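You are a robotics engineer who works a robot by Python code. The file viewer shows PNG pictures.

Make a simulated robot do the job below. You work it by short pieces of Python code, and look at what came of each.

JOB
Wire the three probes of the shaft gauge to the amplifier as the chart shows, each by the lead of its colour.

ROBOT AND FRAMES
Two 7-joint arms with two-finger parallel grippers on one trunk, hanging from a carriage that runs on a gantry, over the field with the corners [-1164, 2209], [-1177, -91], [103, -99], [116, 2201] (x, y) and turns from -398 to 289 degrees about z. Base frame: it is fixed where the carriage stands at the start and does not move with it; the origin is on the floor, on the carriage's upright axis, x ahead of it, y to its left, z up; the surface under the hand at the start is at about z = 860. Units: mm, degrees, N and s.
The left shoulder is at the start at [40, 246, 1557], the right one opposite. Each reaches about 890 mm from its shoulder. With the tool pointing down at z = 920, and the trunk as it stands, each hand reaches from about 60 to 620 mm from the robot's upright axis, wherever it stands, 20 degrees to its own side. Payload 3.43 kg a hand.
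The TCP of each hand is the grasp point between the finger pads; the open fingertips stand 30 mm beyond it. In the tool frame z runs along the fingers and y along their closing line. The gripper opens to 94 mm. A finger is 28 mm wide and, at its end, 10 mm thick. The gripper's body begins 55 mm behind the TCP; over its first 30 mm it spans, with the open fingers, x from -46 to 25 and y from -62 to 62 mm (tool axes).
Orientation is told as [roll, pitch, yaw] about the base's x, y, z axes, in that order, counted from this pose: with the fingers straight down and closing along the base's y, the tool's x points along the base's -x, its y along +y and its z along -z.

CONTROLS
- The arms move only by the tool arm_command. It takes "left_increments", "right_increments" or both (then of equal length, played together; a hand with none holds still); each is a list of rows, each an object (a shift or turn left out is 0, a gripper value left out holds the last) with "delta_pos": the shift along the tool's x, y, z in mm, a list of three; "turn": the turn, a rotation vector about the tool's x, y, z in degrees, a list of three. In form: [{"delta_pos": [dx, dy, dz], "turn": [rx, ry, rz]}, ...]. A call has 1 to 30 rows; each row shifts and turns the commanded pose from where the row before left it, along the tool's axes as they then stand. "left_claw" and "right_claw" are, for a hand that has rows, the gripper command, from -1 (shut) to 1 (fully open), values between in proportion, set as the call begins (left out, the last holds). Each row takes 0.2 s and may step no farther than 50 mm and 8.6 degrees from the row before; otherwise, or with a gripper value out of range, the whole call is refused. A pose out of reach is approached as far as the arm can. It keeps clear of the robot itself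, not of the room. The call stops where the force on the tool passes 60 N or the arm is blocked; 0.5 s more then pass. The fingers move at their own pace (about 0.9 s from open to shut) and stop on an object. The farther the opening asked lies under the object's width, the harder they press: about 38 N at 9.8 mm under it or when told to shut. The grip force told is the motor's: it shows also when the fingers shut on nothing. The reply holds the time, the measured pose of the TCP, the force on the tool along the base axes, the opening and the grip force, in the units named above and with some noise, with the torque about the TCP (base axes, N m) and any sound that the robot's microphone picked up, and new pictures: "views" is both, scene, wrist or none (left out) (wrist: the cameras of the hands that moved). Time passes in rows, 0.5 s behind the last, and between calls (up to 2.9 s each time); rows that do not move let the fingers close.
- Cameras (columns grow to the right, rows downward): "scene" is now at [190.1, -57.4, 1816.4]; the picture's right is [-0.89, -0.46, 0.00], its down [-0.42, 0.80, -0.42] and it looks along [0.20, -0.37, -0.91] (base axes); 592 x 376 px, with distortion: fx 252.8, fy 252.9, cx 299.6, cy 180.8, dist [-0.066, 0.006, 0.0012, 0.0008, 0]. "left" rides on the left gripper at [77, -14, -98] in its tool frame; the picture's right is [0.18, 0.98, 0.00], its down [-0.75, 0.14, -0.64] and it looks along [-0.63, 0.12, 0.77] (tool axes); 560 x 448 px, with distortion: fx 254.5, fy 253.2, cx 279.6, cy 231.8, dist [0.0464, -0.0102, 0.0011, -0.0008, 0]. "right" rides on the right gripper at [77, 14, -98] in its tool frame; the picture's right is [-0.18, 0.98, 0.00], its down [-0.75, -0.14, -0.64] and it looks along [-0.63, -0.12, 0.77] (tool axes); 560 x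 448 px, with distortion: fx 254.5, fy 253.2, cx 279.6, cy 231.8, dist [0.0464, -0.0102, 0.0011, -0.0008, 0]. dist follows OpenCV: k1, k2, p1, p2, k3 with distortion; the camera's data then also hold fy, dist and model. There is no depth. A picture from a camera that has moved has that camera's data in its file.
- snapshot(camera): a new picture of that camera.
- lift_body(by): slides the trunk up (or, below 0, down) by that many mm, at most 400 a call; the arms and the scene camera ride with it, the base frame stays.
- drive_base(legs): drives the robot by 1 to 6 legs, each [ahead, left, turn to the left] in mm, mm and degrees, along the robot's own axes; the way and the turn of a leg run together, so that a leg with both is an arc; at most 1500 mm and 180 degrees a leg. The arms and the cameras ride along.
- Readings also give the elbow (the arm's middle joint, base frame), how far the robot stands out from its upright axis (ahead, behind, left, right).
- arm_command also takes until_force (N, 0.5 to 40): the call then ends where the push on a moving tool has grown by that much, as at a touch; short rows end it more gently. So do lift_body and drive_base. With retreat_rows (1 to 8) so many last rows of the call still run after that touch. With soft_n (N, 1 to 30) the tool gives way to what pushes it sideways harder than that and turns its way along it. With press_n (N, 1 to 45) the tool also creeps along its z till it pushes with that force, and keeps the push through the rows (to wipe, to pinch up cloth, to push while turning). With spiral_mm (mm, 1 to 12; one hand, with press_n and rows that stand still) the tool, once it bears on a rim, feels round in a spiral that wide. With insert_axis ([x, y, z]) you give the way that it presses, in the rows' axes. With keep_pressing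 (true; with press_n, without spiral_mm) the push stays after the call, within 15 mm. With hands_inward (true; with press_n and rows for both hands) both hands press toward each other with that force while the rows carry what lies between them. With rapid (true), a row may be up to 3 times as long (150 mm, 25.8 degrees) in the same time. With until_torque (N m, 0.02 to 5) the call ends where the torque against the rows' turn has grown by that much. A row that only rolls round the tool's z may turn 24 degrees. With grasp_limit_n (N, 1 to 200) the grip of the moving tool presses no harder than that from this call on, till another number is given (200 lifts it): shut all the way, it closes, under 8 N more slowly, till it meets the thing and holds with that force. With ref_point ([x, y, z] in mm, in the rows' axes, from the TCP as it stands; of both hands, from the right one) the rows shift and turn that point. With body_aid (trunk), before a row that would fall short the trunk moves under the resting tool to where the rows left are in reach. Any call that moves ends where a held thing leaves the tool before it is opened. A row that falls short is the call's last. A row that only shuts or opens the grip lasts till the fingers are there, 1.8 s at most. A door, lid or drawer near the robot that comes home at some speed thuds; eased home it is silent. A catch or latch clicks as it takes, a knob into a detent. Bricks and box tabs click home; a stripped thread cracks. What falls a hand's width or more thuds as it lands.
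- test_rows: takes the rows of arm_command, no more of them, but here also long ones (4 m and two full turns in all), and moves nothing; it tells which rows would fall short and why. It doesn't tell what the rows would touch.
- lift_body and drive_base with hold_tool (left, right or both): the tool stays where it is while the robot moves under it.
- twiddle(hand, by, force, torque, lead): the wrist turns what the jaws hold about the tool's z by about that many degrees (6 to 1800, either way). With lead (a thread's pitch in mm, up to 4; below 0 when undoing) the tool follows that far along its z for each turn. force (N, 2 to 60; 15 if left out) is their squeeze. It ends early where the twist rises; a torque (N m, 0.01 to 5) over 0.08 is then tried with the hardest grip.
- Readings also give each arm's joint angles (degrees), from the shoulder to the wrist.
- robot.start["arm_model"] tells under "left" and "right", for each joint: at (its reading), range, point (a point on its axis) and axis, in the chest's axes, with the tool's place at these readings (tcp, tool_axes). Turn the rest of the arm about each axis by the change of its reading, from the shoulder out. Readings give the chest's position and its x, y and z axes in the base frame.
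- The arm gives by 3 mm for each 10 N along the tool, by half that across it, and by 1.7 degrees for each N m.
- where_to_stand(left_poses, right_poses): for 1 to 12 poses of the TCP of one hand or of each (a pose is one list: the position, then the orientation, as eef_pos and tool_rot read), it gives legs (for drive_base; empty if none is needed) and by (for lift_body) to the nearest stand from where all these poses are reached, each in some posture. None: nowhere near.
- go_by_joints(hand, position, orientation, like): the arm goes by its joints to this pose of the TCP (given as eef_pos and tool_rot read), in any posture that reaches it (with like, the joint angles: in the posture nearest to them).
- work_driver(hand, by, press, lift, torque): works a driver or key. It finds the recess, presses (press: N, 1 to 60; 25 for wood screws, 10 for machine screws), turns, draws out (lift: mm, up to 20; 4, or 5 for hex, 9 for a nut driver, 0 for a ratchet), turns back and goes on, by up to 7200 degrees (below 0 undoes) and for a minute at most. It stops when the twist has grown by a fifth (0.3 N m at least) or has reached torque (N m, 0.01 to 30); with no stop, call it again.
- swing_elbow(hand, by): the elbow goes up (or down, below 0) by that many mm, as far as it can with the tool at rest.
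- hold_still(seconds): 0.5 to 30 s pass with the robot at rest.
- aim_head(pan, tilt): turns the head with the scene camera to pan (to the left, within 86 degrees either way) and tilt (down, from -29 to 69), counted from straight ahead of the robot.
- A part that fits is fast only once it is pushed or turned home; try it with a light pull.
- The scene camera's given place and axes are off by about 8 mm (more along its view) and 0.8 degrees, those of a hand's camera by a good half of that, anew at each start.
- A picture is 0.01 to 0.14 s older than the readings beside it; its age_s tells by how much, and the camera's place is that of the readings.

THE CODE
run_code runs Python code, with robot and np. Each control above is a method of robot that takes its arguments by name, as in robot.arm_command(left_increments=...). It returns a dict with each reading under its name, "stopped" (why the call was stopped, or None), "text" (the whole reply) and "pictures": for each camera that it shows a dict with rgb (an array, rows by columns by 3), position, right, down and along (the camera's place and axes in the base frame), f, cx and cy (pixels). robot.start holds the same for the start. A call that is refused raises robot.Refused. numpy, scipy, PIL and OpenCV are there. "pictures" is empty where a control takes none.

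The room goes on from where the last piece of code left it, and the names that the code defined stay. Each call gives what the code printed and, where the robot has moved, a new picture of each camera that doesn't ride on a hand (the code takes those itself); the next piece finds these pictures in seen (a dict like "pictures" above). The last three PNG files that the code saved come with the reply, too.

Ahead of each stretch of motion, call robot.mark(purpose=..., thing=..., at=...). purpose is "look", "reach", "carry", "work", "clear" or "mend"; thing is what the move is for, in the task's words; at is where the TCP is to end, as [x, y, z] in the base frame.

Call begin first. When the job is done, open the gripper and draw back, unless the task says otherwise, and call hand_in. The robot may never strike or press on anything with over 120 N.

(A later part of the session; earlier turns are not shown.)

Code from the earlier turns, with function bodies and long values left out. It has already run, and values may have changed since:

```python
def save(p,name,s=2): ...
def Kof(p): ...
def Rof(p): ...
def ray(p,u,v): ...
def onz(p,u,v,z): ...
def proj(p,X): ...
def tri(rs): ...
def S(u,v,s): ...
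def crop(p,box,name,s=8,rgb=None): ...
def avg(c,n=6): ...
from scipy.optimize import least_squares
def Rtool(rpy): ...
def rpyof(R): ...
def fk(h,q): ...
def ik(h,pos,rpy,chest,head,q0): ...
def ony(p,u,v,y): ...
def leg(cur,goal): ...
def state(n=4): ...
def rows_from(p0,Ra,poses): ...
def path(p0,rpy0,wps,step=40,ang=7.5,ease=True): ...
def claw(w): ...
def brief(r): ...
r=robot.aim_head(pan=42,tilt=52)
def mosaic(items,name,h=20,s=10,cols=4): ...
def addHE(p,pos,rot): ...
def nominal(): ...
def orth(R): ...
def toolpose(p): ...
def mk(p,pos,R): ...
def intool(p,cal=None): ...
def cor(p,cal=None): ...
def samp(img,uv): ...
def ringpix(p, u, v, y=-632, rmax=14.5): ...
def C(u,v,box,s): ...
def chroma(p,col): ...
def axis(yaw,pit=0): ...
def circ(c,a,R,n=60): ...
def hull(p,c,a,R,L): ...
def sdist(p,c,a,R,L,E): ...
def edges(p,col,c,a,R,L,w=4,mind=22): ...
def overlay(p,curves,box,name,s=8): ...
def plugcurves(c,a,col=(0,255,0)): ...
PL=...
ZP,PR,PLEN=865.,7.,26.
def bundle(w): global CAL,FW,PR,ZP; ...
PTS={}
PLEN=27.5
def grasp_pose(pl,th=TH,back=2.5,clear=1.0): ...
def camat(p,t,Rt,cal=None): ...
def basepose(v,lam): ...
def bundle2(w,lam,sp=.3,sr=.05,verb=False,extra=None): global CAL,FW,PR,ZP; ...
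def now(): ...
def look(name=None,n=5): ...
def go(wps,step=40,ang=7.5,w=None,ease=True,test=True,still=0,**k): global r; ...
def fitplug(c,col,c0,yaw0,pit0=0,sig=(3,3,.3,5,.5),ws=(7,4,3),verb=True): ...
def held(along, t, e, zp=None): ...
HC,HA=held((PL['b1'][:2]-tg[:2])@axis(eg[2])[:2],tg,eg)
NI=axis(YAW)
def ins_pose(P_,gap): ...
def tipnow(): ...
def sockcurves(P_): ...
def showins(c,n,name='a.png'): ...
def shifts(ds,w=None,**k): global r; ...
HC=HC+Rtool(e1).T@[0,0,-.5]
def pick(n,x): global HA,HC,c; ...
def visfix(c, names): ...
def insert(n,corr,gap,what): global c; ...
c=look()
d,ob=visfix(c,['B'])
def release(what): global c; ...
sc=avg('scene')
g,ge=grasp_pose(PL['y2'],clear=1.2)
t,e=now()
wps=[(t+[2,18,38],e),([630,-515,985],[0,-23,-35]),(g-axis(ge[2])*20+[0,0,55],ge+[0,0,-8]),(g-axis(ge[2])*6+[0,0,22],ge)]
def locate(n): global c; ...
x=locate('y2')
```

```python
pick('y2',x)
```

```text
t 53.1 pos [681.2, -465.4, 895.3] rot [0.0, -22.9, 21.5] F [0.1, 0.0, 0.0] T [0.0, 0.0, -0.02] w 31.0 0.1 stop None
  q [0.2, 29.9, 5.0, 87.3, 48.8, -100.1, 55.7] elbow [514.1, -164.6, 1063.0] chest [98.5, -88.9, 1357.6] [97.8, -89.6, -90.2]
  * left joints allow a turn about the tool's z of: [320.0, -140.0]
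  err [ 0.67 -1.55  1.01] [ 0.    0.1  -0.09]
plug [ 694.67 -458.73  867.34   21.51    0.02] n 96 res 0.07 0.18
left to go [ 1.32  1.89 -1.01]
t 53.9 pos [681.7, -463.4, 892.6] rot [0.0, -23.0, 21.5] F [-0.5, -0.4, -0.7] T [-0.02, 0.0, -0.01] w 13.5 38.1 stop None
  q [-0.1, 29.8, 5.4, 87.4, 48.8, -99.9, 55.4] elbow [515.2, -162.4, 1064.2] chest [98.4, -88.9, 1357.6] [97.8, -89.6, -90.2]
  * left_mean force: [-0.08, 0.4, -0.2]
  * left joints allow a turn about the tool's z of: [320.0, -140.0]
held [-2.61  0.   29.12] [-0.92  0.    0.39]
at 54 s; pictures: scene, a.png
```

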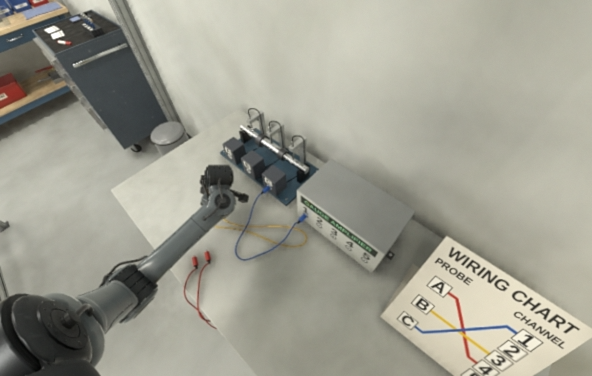

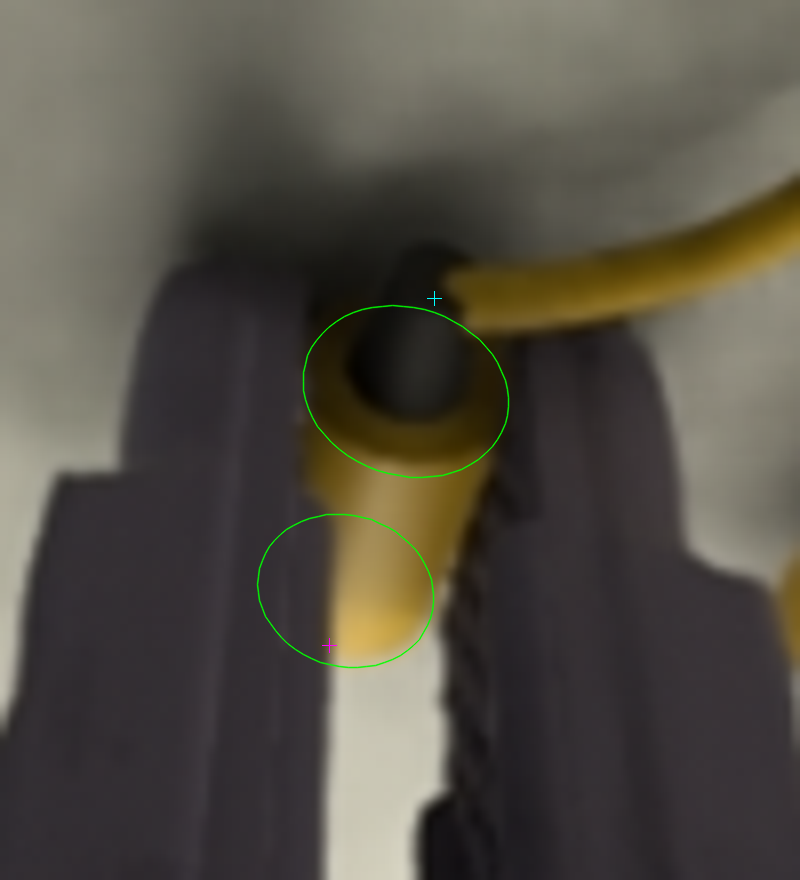

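```python
def refine_held(c,col):
    global HC
    ct=intool(c);dn=np.array([HA[2],0,-HA[0]]);u=dn*.8-HA*.6
    for i in range(2):
        E=edges(ct,col,HC,HA,PR,PLEN,4,mind=14);v0=proj(ct,HC+HA*PLEN/2)[0]
        E=E[(E[:,0]>273.5)&(E[:,0]<280)&(E[:,1]>v0[1]+4)]
        k=least_squares(lambda k:sdist(ct,HC+u*k[0],HA,PR,PLEN,E),[0.]).x[0];HC=HC+u*k;print('rim shift',k,len(E))
refine_held(c,'y');print(HC)
overlay(intool(c),plugcurves(HC,HA),(230,140,330,250),'c.png',7)
PTS['B']=PTS['B']+[0,1.2,1.3];PTS['A']=PTS['A']+[0,1,1]
p1,e1=ins_pose(PTS['B'],10);p0,_=ins_pose(PTS['B'],22)
robot.mark(purpose="carry",thing="yellow lead's first plug to probe B",at=p1.tolist())
go([([678,-470,935],[0,-23,15]),([684,-515,955],[0,-23,-45]),(p0+[0,0,3],e1),(p1,e1)],step=35,still=1)
c=look('l11');d,ob=visfix(c,['A']);print('tip-sock',tipnow()+d-PTS['B'])
showins(c,'B');overlay(c,sum([sockcurves(PTS[n]) for n in 'ABC'],[]),(0,0,560,330),'b.png',2)
```

```text
rim shift 0.6253700132336787 8
rim shift -0.0040752631752300665 7
[-2.08  0.   29.43]
t 58.4 pos [689.8, -583.0, 932.0] rot [-0.1, -23.3, -90.1] F [-0.3, 0.2, -1.2] T [0.02, 0.03, 0.01] w 13.5 38.0 stop None
  q [26.3, 5.4, 56.3, 81.7, -10.1, -87.8, -46.0] elbow [401.2, -296.2, 1064.4] chest [98.4, -88.8, 1357.6] [97.8, -89.6, -90.2]
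  * left joints allow a turn about the tool's z of: [240.0, -360.0]
  err [-0.4   1.16  0.78] [-0.1  -0.3   0.25]
seen [('A', array([-0.69,  0.97]))] fix [ 0.25  0.47 -0.52]
tip-sock [ 0.01 11.48  0.45]
at 58 s; pictures: scene, c.png, a.png, b.png
```

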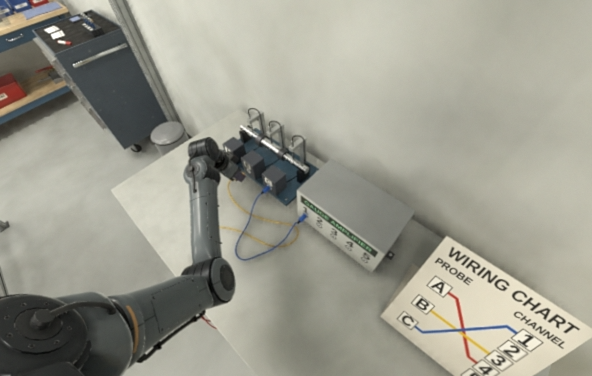

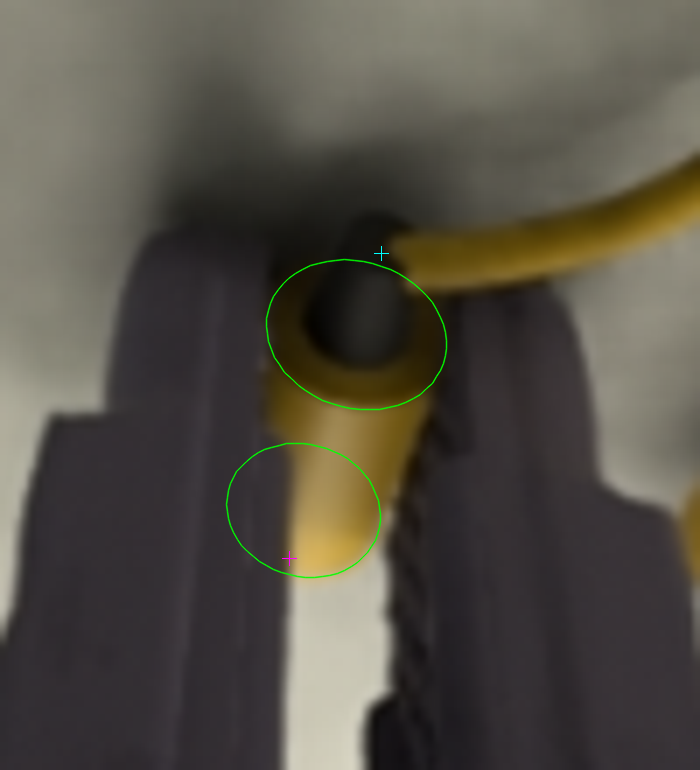

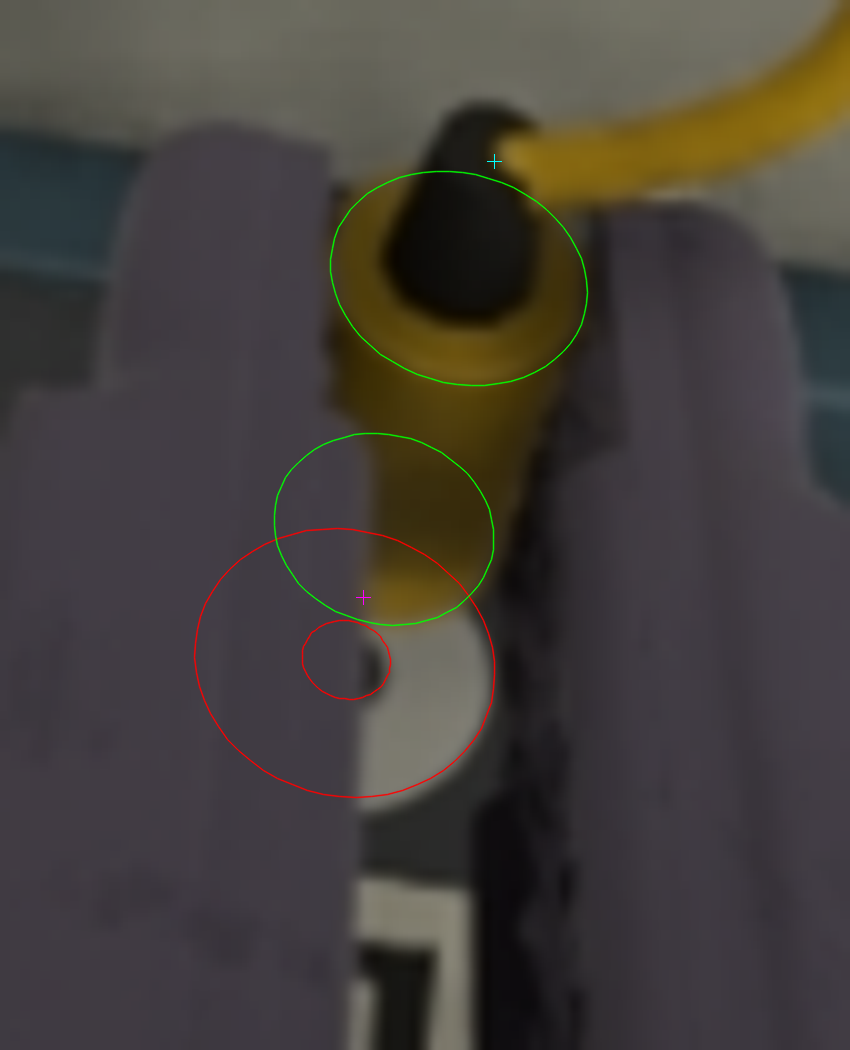

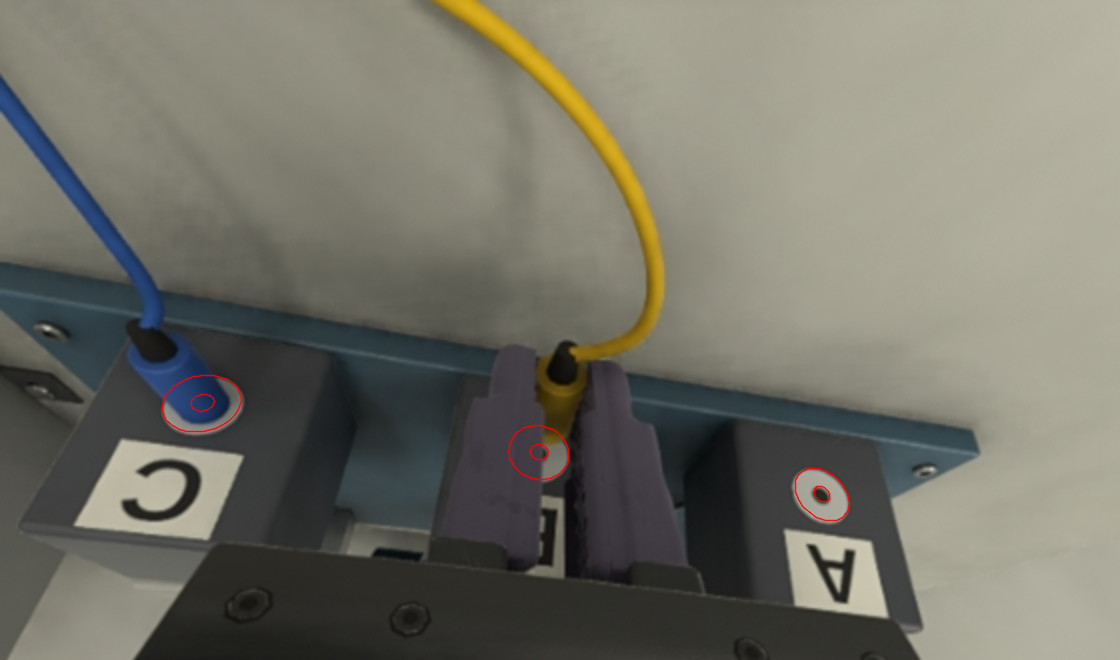

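```python
insert('B',np.array([0.,0,-.2]),11.3,"the yellow plug into probe B")
```

```text
t 61.0 pos [690.3, -601.7, 930.9] rot [-0.3, -22.6, -90.1] F [-0.9, 11.0, 2.7] T [0.24, 0.01, -0.03] w 13.5 38.2 stop None
  q [27.6, 7.5, 53.1, 77.6, -8.9, -86.6, -44.3] elbow [412.0, -303.1, 1071.0] chest [98.1, -88.1, 1356.7] [97.8, -89.5, -90.2]
  * left joints allow a turn about the tool's z of: [240.0, -360.0]
tip-sock [ 0.12 -7.36 -0.58]
at 61 s; pictures: scene, a.png
```

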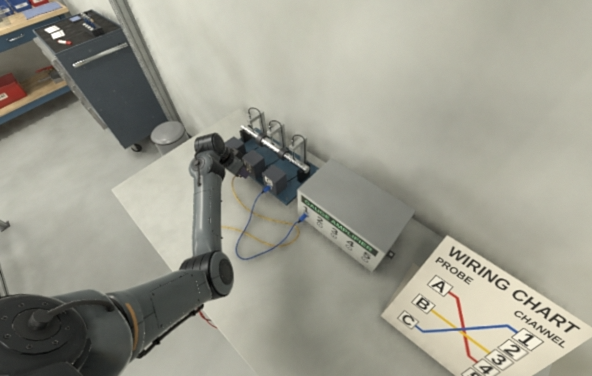

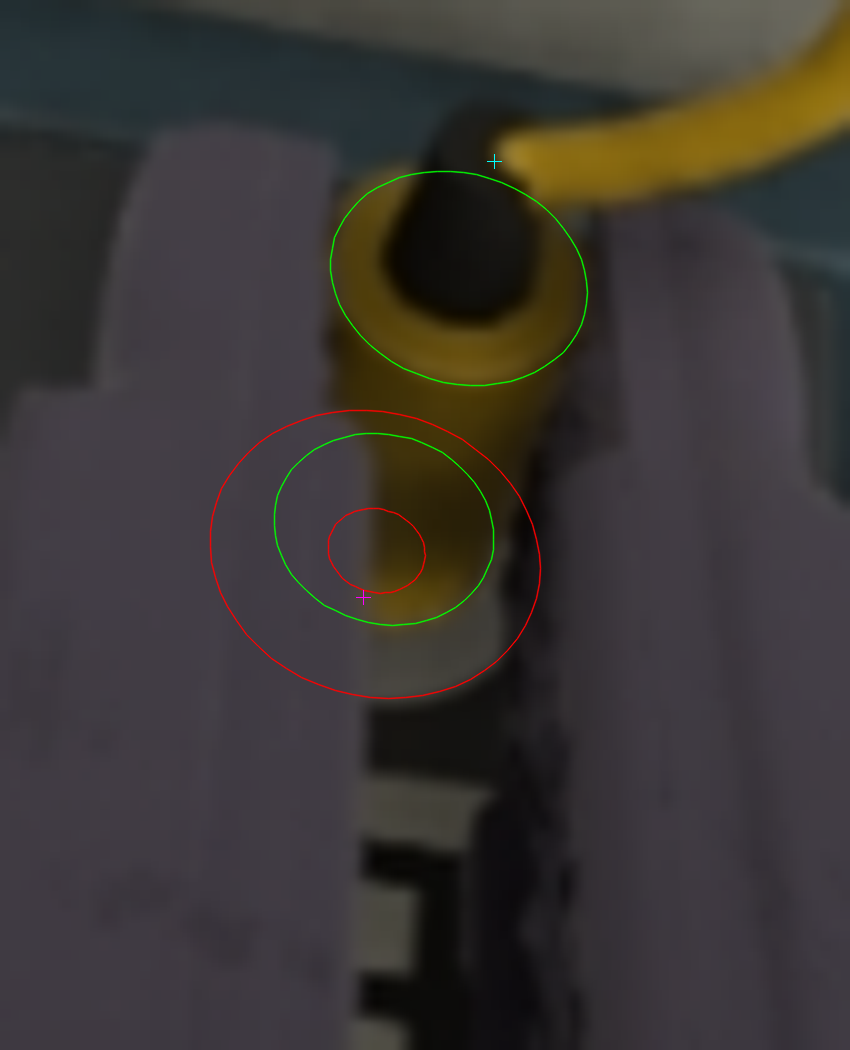

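```python
shifts([NI*1+[0,0,.5],NI*1+[0,0,.4],NI*1],until_force=10)
print('tip-sock',tipnow()-PTS['B']);c=look();showins(c,'B')
```

```text
t 62.1 pos [689.9, -604.5, 930.4] rot [-0.1, -22.3, -90.1] F [0.2, 8.4, 0.2] T [0.24, 0.03, 0.05] w 13.5 38.0 stop None
  q [27.7, 7.9, 52.5, 76.9, -8.6, -86.3, -44.0] elbow [413.8, -305.0, 1073.7] chest [98.1, -88.3, 1356.6] [97.8, -89.6, -90.2]
  * left joints allow a turn about the tool's z of: [240.0, -360.0]
  * heard: snap
tip-sock [ -0.15 -10.02  -1.27]
at 62 s; pictures: scene, a.png
```

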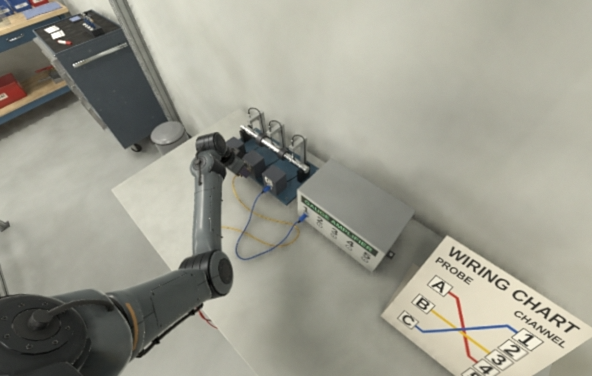

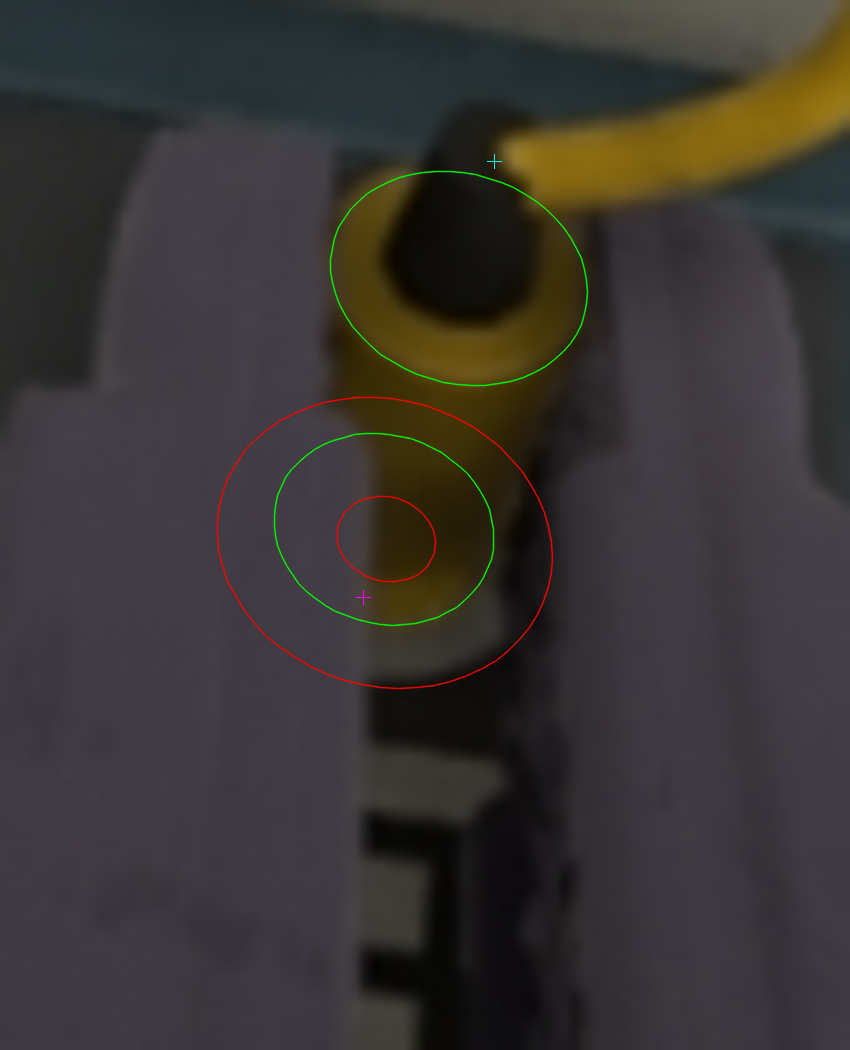

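```python
def pull(n,what):
    d0=tipnow();back=r['left_force'][1]/2.4+1.9
    robot.mark(purpose="work",thing="light pull on "+what,at=now()[0].tolist())
    shifts([-NI*back*.42,-NI*back*.33+[0,0,-.3],-NI*back*.25+[0,0,-.3],[0,0,0],[0,0,0]])
    d=tipnow()-d0;print('moved in pull',d)
    return d[1]<1.3 and min(r['left_mean force'][1],r['left_force'][1])<-1.5
ok=pull('B',"the yellow plug in probe B");print(ok)
if ok:
    release("yellow plug in probe B")
    g,ge=grasp_pose(PL['y1'],clear=1.2);t,e=now()
    robot.mark(purpose="reach",thing="yellow lead's second plug",at=g.tolist())
    go([(t+[0,12,38],e),([670,-505,980],[0,-23,-40]),(g-axis(ge[2])*12+[0,0,55],ge+[0,0,-8]),(g-axis(ge[2])*6+[0,0,22],ge)],still=1)
    x=locate('y1')
```

```text
t 63.1 pos [689.9, -604.4, 930.2] rot [0.0, -22.9, -90.2] F [1.3, -0.7, -4.3] T [0.09, -0.01, 0.02] w 13.5 38.3 stop None
  q [27.5, 7.5, 53.1, 77.4, -8.9, -86.0, -44.3] elbow [411.4, -303.5, 1070.7] chest [98.3, -89.8, 1356.6] [97.8, -89.7, -90.2]
  * left_mean force: [1.01, -0.49, -2.67]
  * left joints allow a turn about the tool's z of: [240.0, -360.0]
moved in pull [ 0.   -0.18  0.18]
False
at 63 s; pictures: scene
```

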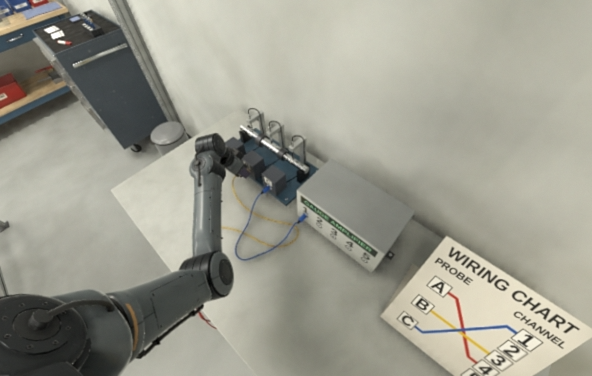

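```python
d0=tipnow()
shifts([-NI*1.6+[0,0,-.6],[0,0,0],[0,0,0]])
d=tipnow()-d0;ok=d[1]<1.0 and min(r['left_mean force'][1],r['left_force'][1])<-1.5;print(d,ok)
if ok:
    release("yellow plug in probe B")
    g,ge=grasp_pose(PL['y1'],clear=1.2);t,e=now()
    robot.mark(purpose="reach",thing="yellow lead's second plug",at=g.tolist())
    go([(t+[0,12,38],e),([670,-505,980],[0,-23,-40]),(g-axis(ge[2])*12+[0,0,55],ge+[0,0,-8]),(g-axis(ge[2])*6+[0,0,22],ge)],still=1)
    x=locate('y1')
```

```text
t 63.8 pos [689.8, -604.3, 930.1] rot [0.2, -23.0, -90.1] F [1.5, -2.8, -4.4] T [0.05, -0.03, 0.04] w 13.5 38.1 stop None
  q [27.5, 7.3, 53.3, 77.6, -9.0, -85.9, -44.4] elbow [411.6, -304.2, 1069.4] chest [98.2, -90.1, 1356.6] [97.8, -89.7, -90.2]
  * left_mean force: [1.07, -3.39, -3.51]
  * left joints allow a turn about the tool's z of: [240.0, -360.0]
[ 0.1   0.05 -0.04] True
t 64.8 pos [690.0, -604.7, 930.5] rot [0.2, -23.0, -90.1] F [0.1, 0.5, 0.6] T [0.02, 0.02, 0.0] w 30.4 0.1 stop None
  q [27.5, 7.3, 53.3, 77.6, -9.0, -86.0, -44.4] elbow [409.6, -301.5, 1069.0] chest [98.3, -89.9, 1356.7] [97.8, -89.6, -90.2]
  * left joints allow a turn about the tool's z of: [240.0, -360.0]
t 69.1 pos [654.3, -424.4, 915.4] rot [0.2, -23.0, 13.2] F [1.2, -0.8, -0.8] T [0.0, 0.03, -0.02] w 30.4 0.0 stop None
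  q [-12.1, 28.7, 10.8, 103.7, 38.5, -101.7, 59.1] elbow [511.7, -101.4, 1065.7] chest [98.4, -89.9, 1356.6] [97.8, -89.6, -90.2]
  * left joints allow a turn about the tool's z of: [300.0, -130.0]
  err [ 0.73  0.4  -0.89] [ 0.2   0.   -0.37]
plug [ 671.93 -420.34  867.36   14.21   -0.03] n 94 res 0.06 0.19
at 69 s; pictures: scene, a.png, b.png, c.png
```

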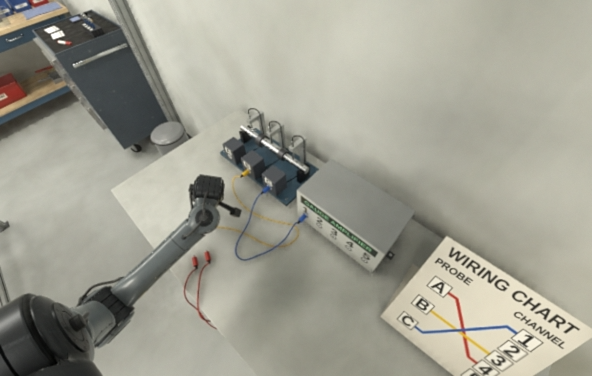

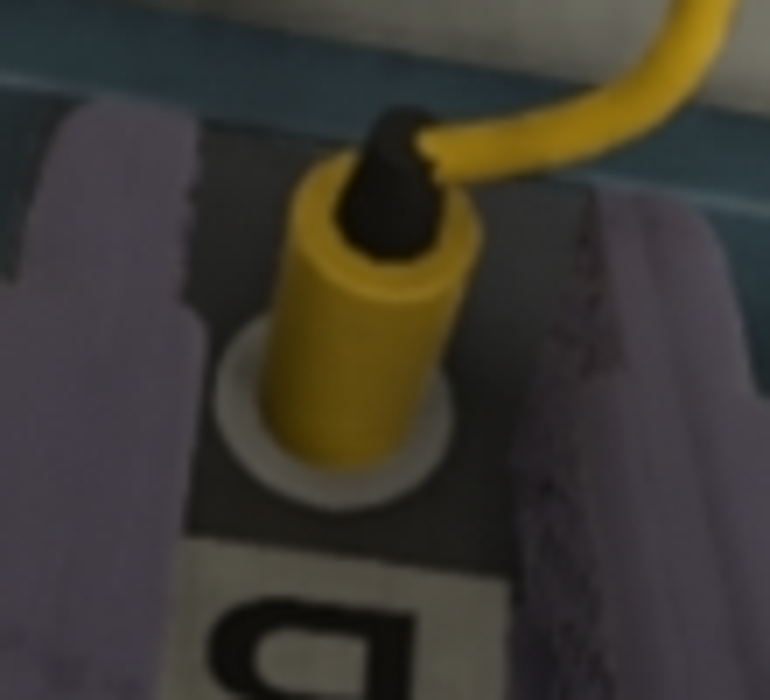

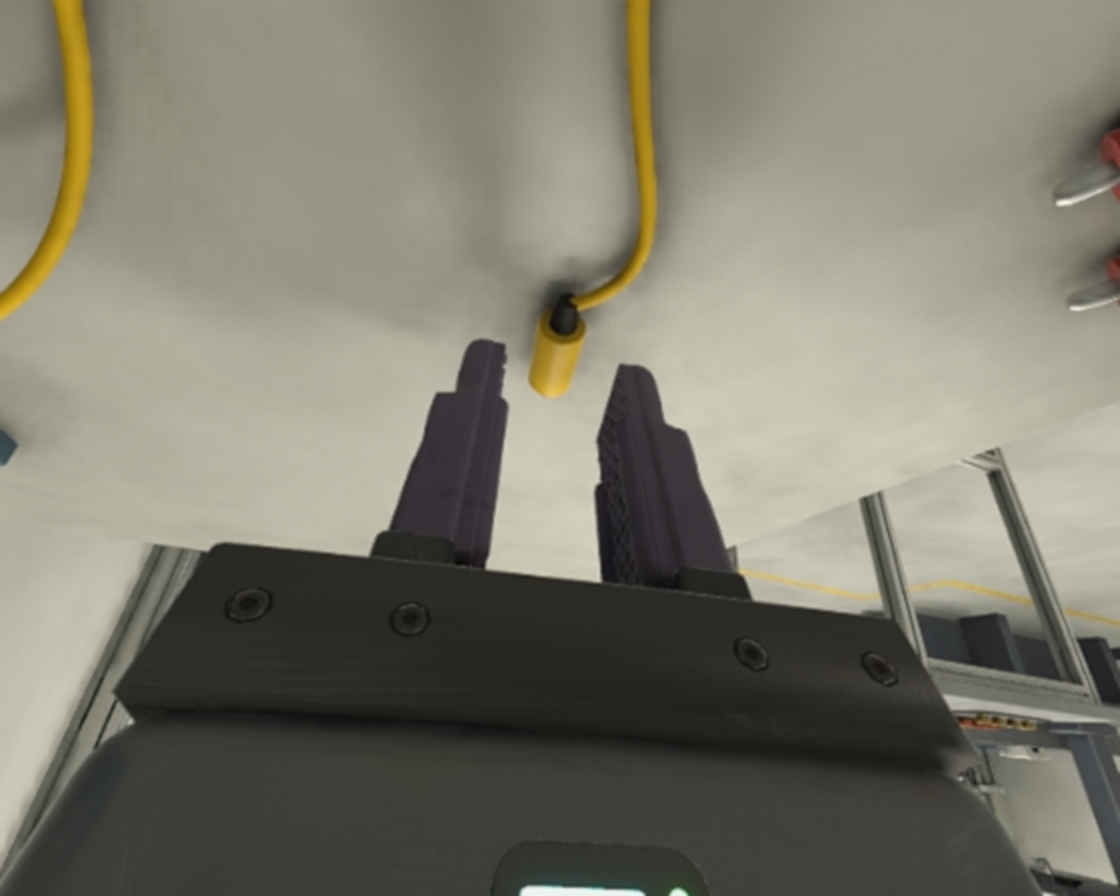

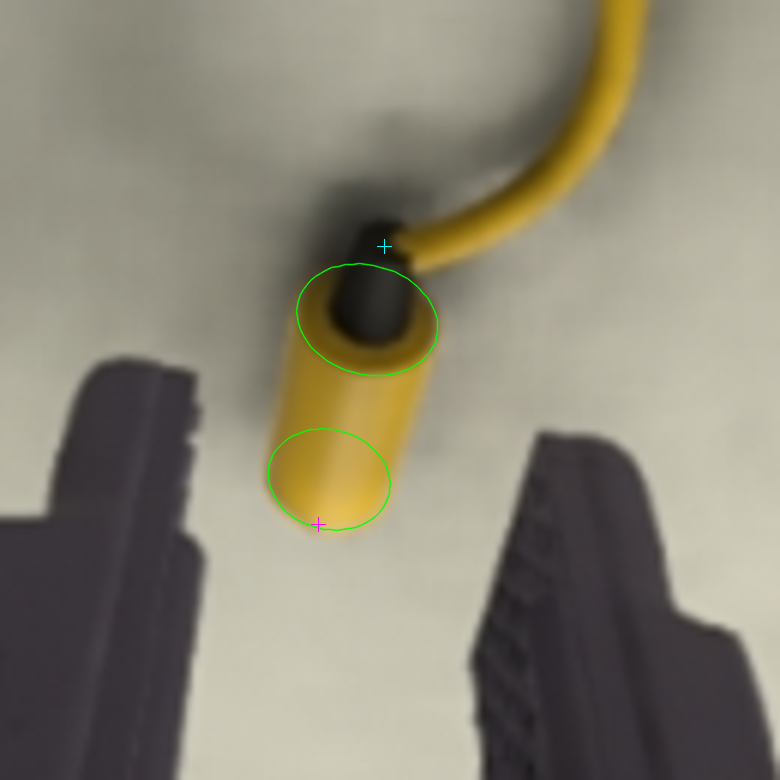

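```python
pick('y1',x);refine_held(c,'y');print(HC)
overlay(intool(c),plugcurves(HC,HA),(230,140,330,250),'a.png',7)
sc=avg('scene');crop(sc,(170,140,370,320),'b.png',6)
p1,e1=ins_pose(PTS['3'],10);p0,_=ins_pose(PTS['3'],22)
wps=[([640,-432,955],[0,-23,8]),([540,-465,995],[0,-23,-45]),([400,-510,985],[0,-23,-85]),([318,-548,955],e1),(p0+[0,0,3],e1),(p1,e1)]
rows=path(*now(),wps,step=35);print(len(rows),robot.test_rows(left_increments=rows)['text'])
```

```text
t 70.7 pos [657.7, -423.6, 894.0] rot [-0.2, -22.7, 14.2] F [0.0, -0.2, 0.3] T [-0.05, 0.02, 0.0] w 30.4 0.0 stop None
  q [-11.4, 26.1, 11.7, 100.5, 38.7, -98.0, 58.2] elbow [498.9, -103.7, 1056.5] chest [98.3, -89.9, 1356.6] [97.8, -89.6, -90.2]
  * left joints allow a turn about the tool's z of: [310.0, -140.0]
  err [-1.57 -0.05 -0.29] [-0.2   0.3  -0.01]
plug [ 670.87 -420.8   867.23   14.23   -0.01] n 97 res -0.17 0.19
left to go [ 0.51 -0.41  0.29]
t 72.0 pos [657.7, -423.5, 893.9] rot [-0.2, -22.7, 14.2] F [-0.1, 0.7, -0.1] T [0.01, -0.01, -0.02] w 13.1 38.1 stop None
  q [-11.4, 26.0, 11.8, 100.5, 38.6, -97.9, 58.0] elbow [499.8, -103.0, 1056.4] chest [98.3, -89.8, 1356.6] [97.8, -89.6, -90.2]
  * left_mean force: [-0.04, -0.03, 0.01]
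  * left joints allow a turn about the tool's z of: [310.0, -140.0]
held [-1.94  0.   30.17] [-0.92  0.    0.39]
rim shift 0.17184101507638191 7
rim shift -0.0003603527268784991 7
[-1.79  0.   30.25]
21 every row is in reach
at 72 s; pictures: scene, a.png, b.png
```

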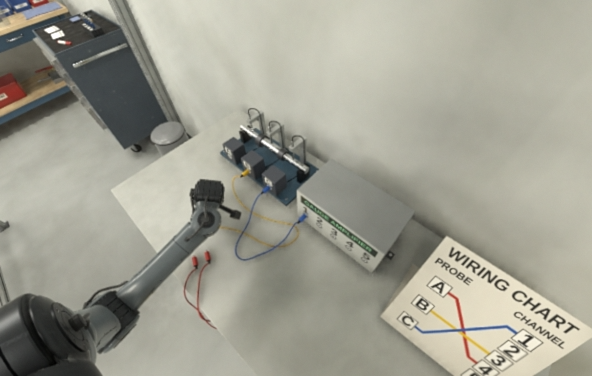

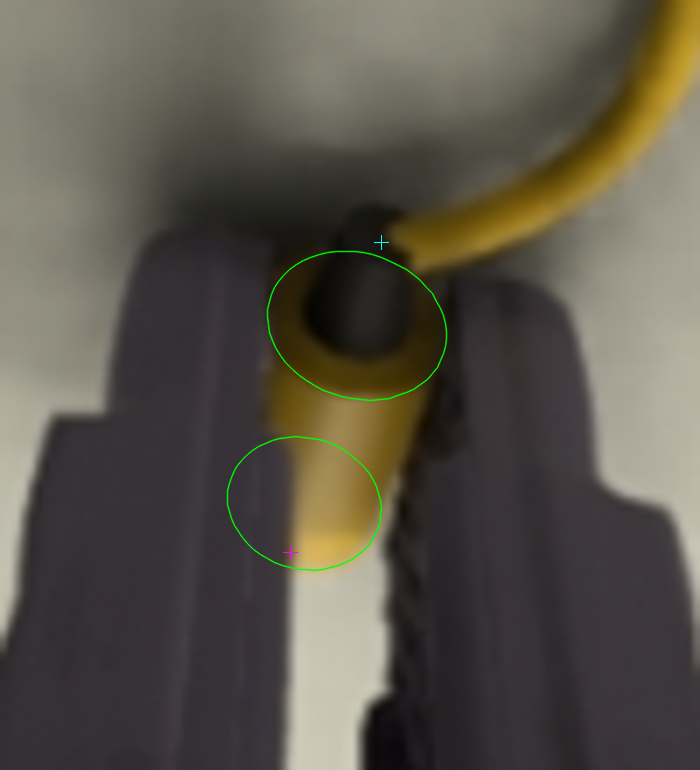

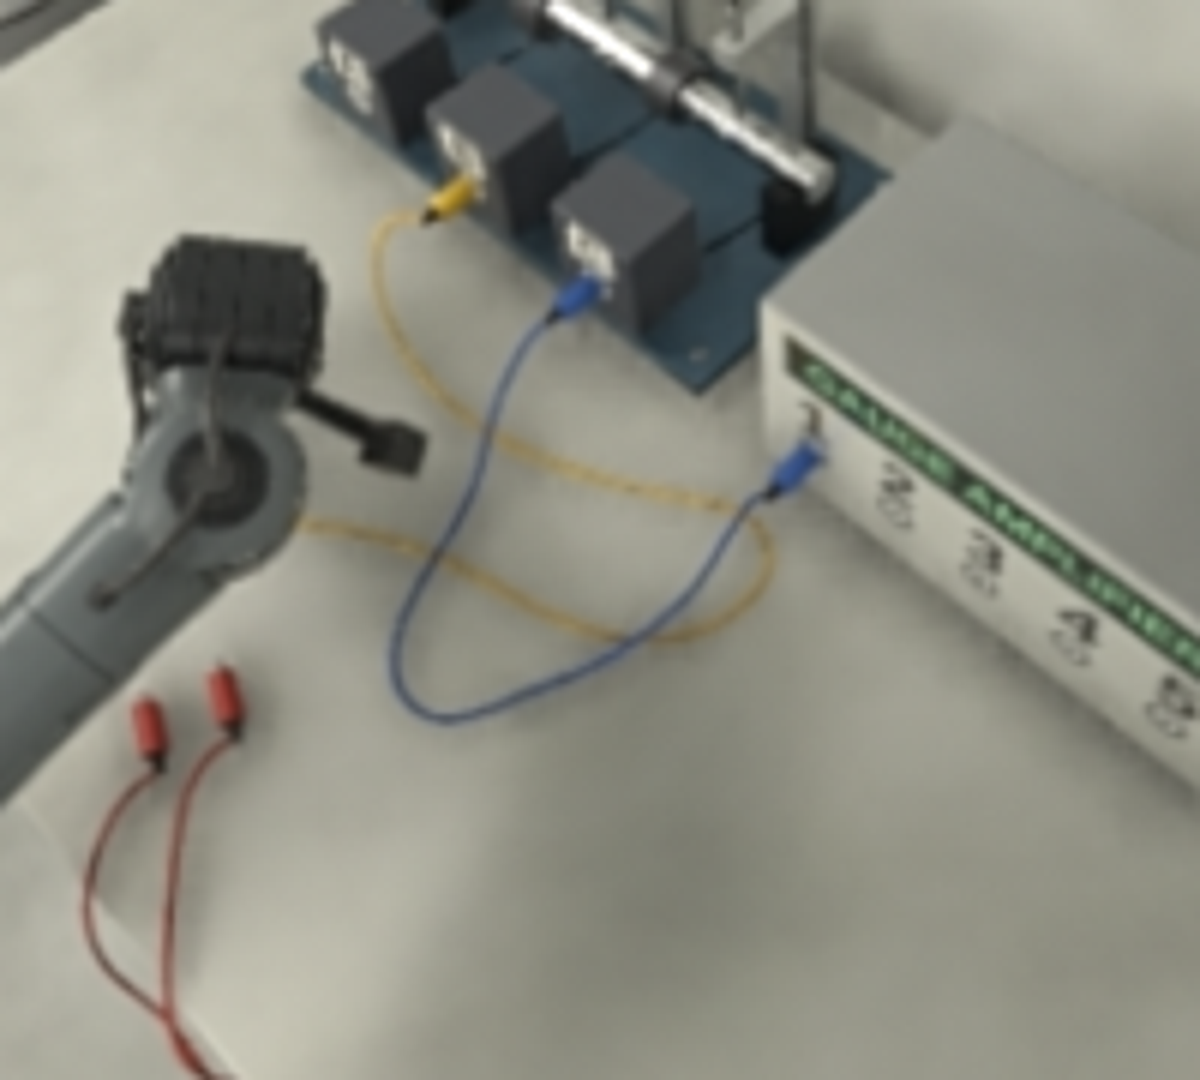

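```python
robot.mark(purpose="carry",thing="yellow lead's second plug to amplifier channel 3",at=p1.tolist())
go([([640,-428,955],[0,-23,8]),([535,-440,990],[0,-23,-35]),([385,-490,975],[0,-23,-80])],step=32,still=1)
c=look('l12');overlay(c,sum([sockcurves(PTS[n]) for n in '123'],[]),(0,0,560,330),'a.png',2)
sc=avg('scene');crop(sc,(170,140,370,320),'b.png',5)
```

```text
t 75.5 pos [386.1, -490.7, 976.6] rot [0.3, -23.0, -79.9] F [0.9, -0.5, -0.2] T [-0.03, 0.02, 0.02] w 13.4 38.5 stop None
  q [-13.8, 8.9, -2.9, 129.7, 19.4, -93.4, -1.9] elbow [397.4, -78.4, 1026.4] chest [98.6, -89.8, 1356.8] [97.9, -89.6, -90.2]
  * left joints allow a turn about the tool's z of: [190.0, -200.0]
  err [ 1.1 -0.7  1.6] [0.3 0.  0.1]
at 76 s; pictures: scene, a.png, b.png
```

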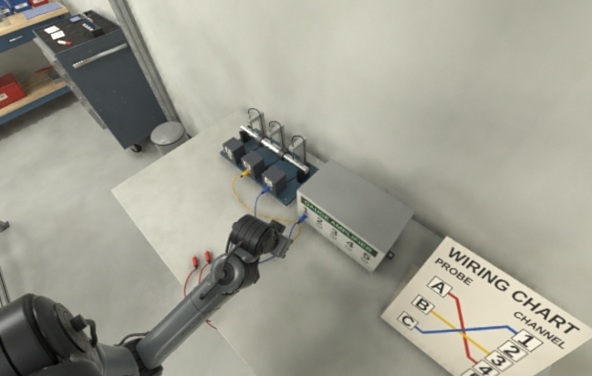

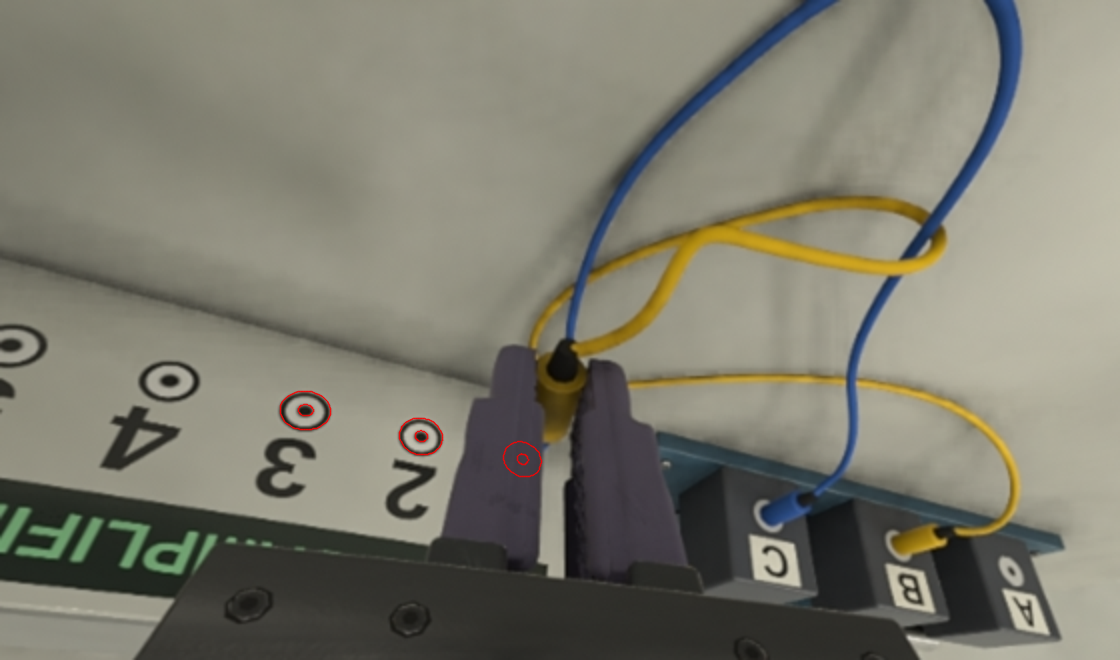

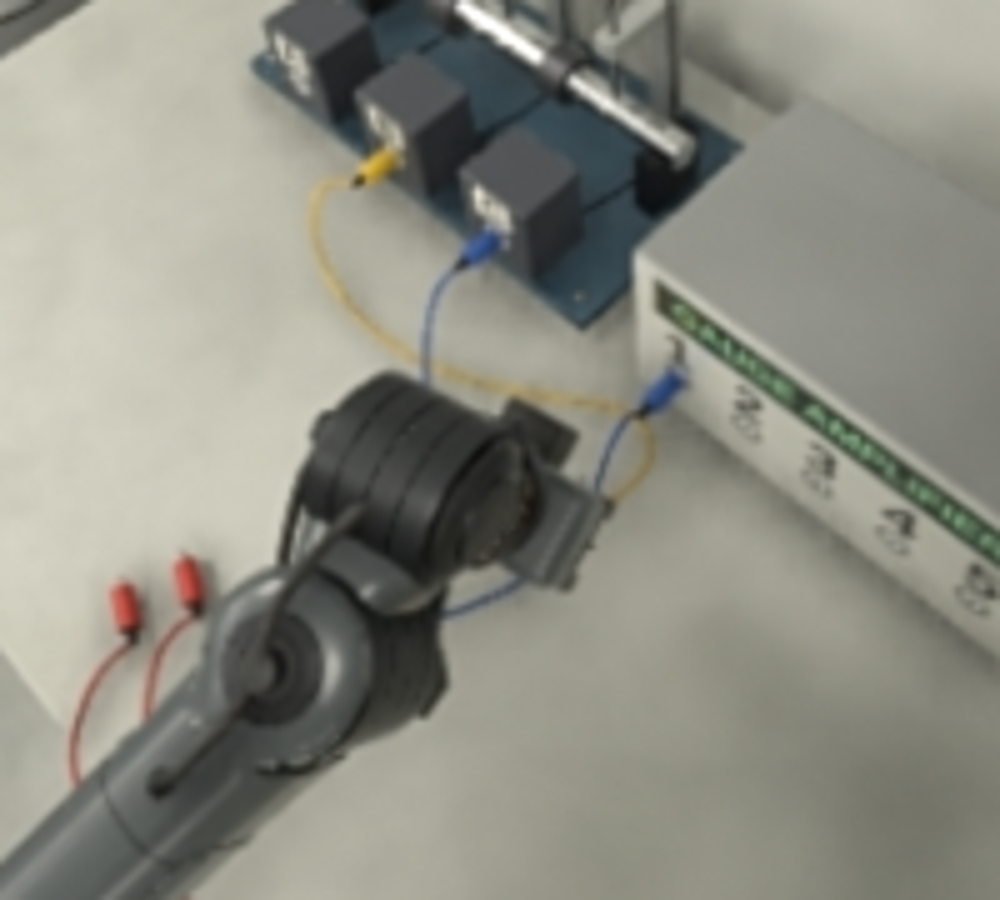

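```python
PTS['4']=2*PTS['3']-PTS['2'];PTS['5']=2*PTS['4']-PTS['3']
d,ob=visfix(c,['2','3','4'])
refine_held(c,'y') if False else None
go([([322,-542,955],e1),(p0+[0,0,3],e1),(p1,e1)],step=24,still=1)
c=look('l13');d,ob=visfix(c,['4','5']);print('tip-sock',tipnow()+d-PTS['3'])
showins(c,'3');overlay(c,sum([sockcurves(PTS[n]) for n in '12345'],[]),(0,0,560,330),'b.png',2)
```

```text
seen [('2', array([-0.24,  0.54])), ('3', array([-0.36,  0.52])), ('4', array([-0.59,  0.46]))] fix [ 0.19  0.09 -0.53]
t 77.4 pos [299.5, -580.8, 928.9] rot [0.0, -22.8, -90.5] F [-0.1, -0.7, -0.6] T [-0.01, -0.03, 0.0] w 13.4 38.3 stop None
  q [0.1, 3.9, -11.9, 109.4, 15.6, -86.4, -3.1] elbow [363.3, -163.5, 1018.0] chest [98.4, -89.7, 1356.8] [97.8, -89.6, -90.2]
  * left joints allow a turn about the tool's z of: [250.0, -240.0]
  err [-0.6   1.38 -3.35] [ 0.   -0.1  -0.15]
seen [('4', array([-0.73, -1.48])), ('5', array([-0.58, -1.57]))] fix [ 0.48 -0.43  0.77]
tip-sock [-0.16 10.9  -2.52]
at 77 s; pictures: scene, a.png, b.png
```

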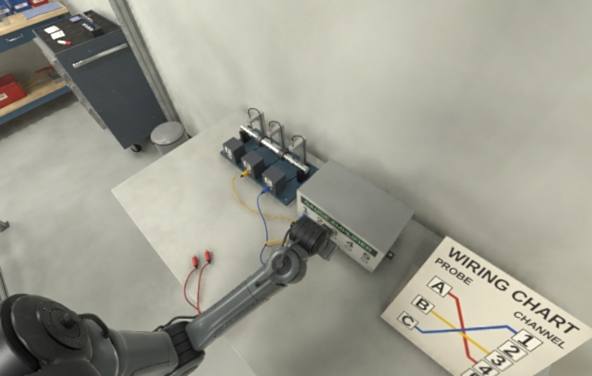

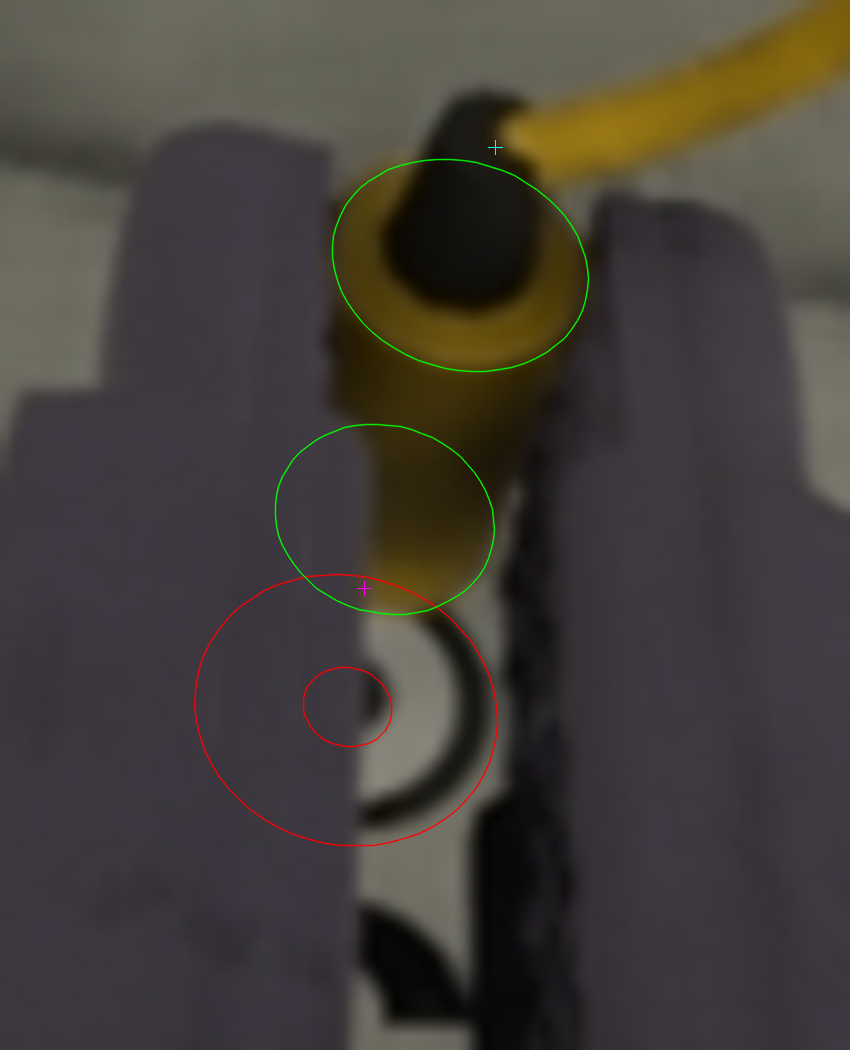

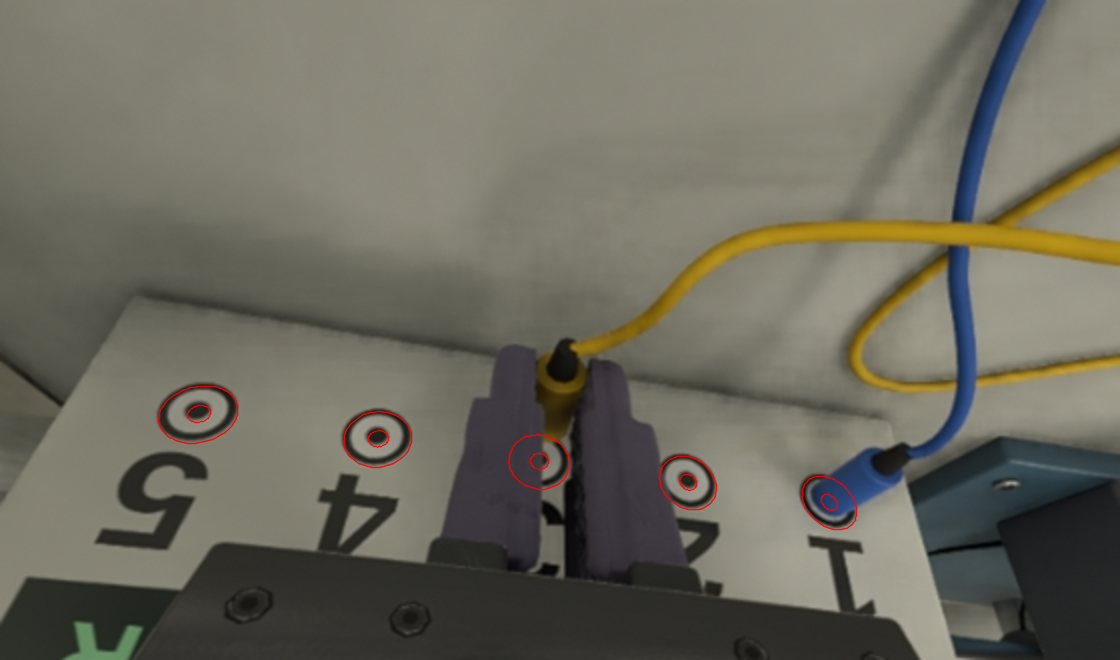

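```python
def pull(n,what,k):
    d0=tipnow();back=(r['left_force'][1]+3)/k
    robot.mark(purpose="work",thing="light pull on "+what,at=now()[0].tolist())
    shifts([-NI*back*.42,-NI*back*.33+[0,0,-.4],-NI*back*.25+[0,0,-.4],[0,0,0],[0,0,0]])
    d=tipnow()-d0;print('moved in pull',d)
    return d[1]<1.3 and min(r['left_mean force'][1],r['left_force'][1])<-1.5
def insert(n,corr,gap,what,k):
    global c
    robot.mark(purpose="work",thing="push "+what,at=ins_pose(PTS[n],-9)[0].tolist())
    rest=gap+9+12.5/k-7
    shifts([NI*4+corr,NI*3]+[NI*rest/10]*10,until_force=19)
    d=tipnow()-PTS[n];print('tip-sock',d)
    c=look();showins(c,n)
    if 'snap' in r['text'] and d[1]<-6.5 and not r['stopped']:
        return pull(n,what.replace(' into ',' in '),k)
    return False
ok=insert('3',np.array([.3,0,1.9]),10.6,"the yellow plug into amplifier channel 3",2.2);print(ok)
```

```text
t 80.3 pos [298.8, -602.4, 933.6] rot [0.0, -21.9, -90.6] F [-0.1, 9.6, 0.4] T [0.25, 0.0, -0.01] w 13.4 37.5 stop None
  q [4.2, 2.7, -10.8, 105.3, 14.8, -87.1, -3.8] elbow [352.9, -187.7, 1023.8] chest [98.9, -87.5, 1357.1] [97.8, -89.7, -90.2]
  * left joints allow a turn about the tool's z of: [260.0, -180.0]
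  * heard: snap
tip-sock [-1.4  -9.83  0.84]
t 81.4 pos [298.8, -602.4, 933.2] rot [-0.1, -22.7, -90.5] F [0.1, -3.7, -3.5] T [0.03, -0.03, -0.02] w 13.4 37.5 stop None
  q [3.4, 2.7, -10.8, 105.8, 14.9, -86.3, -3.7] elbow [357.3, -182.3, 1023.9] chest [97.0, -89.2, 1356.8] [97.9, -89.7, -90.2]
  * left_mean force: [-0.55, -3.17, -3.91]
  * left joints allow a turn about the tool's z of: [260.0, -240.0]
moved in pull [-0.01 -0.38  0.11]
True
at 81 s; pictures: scene, a.png
```

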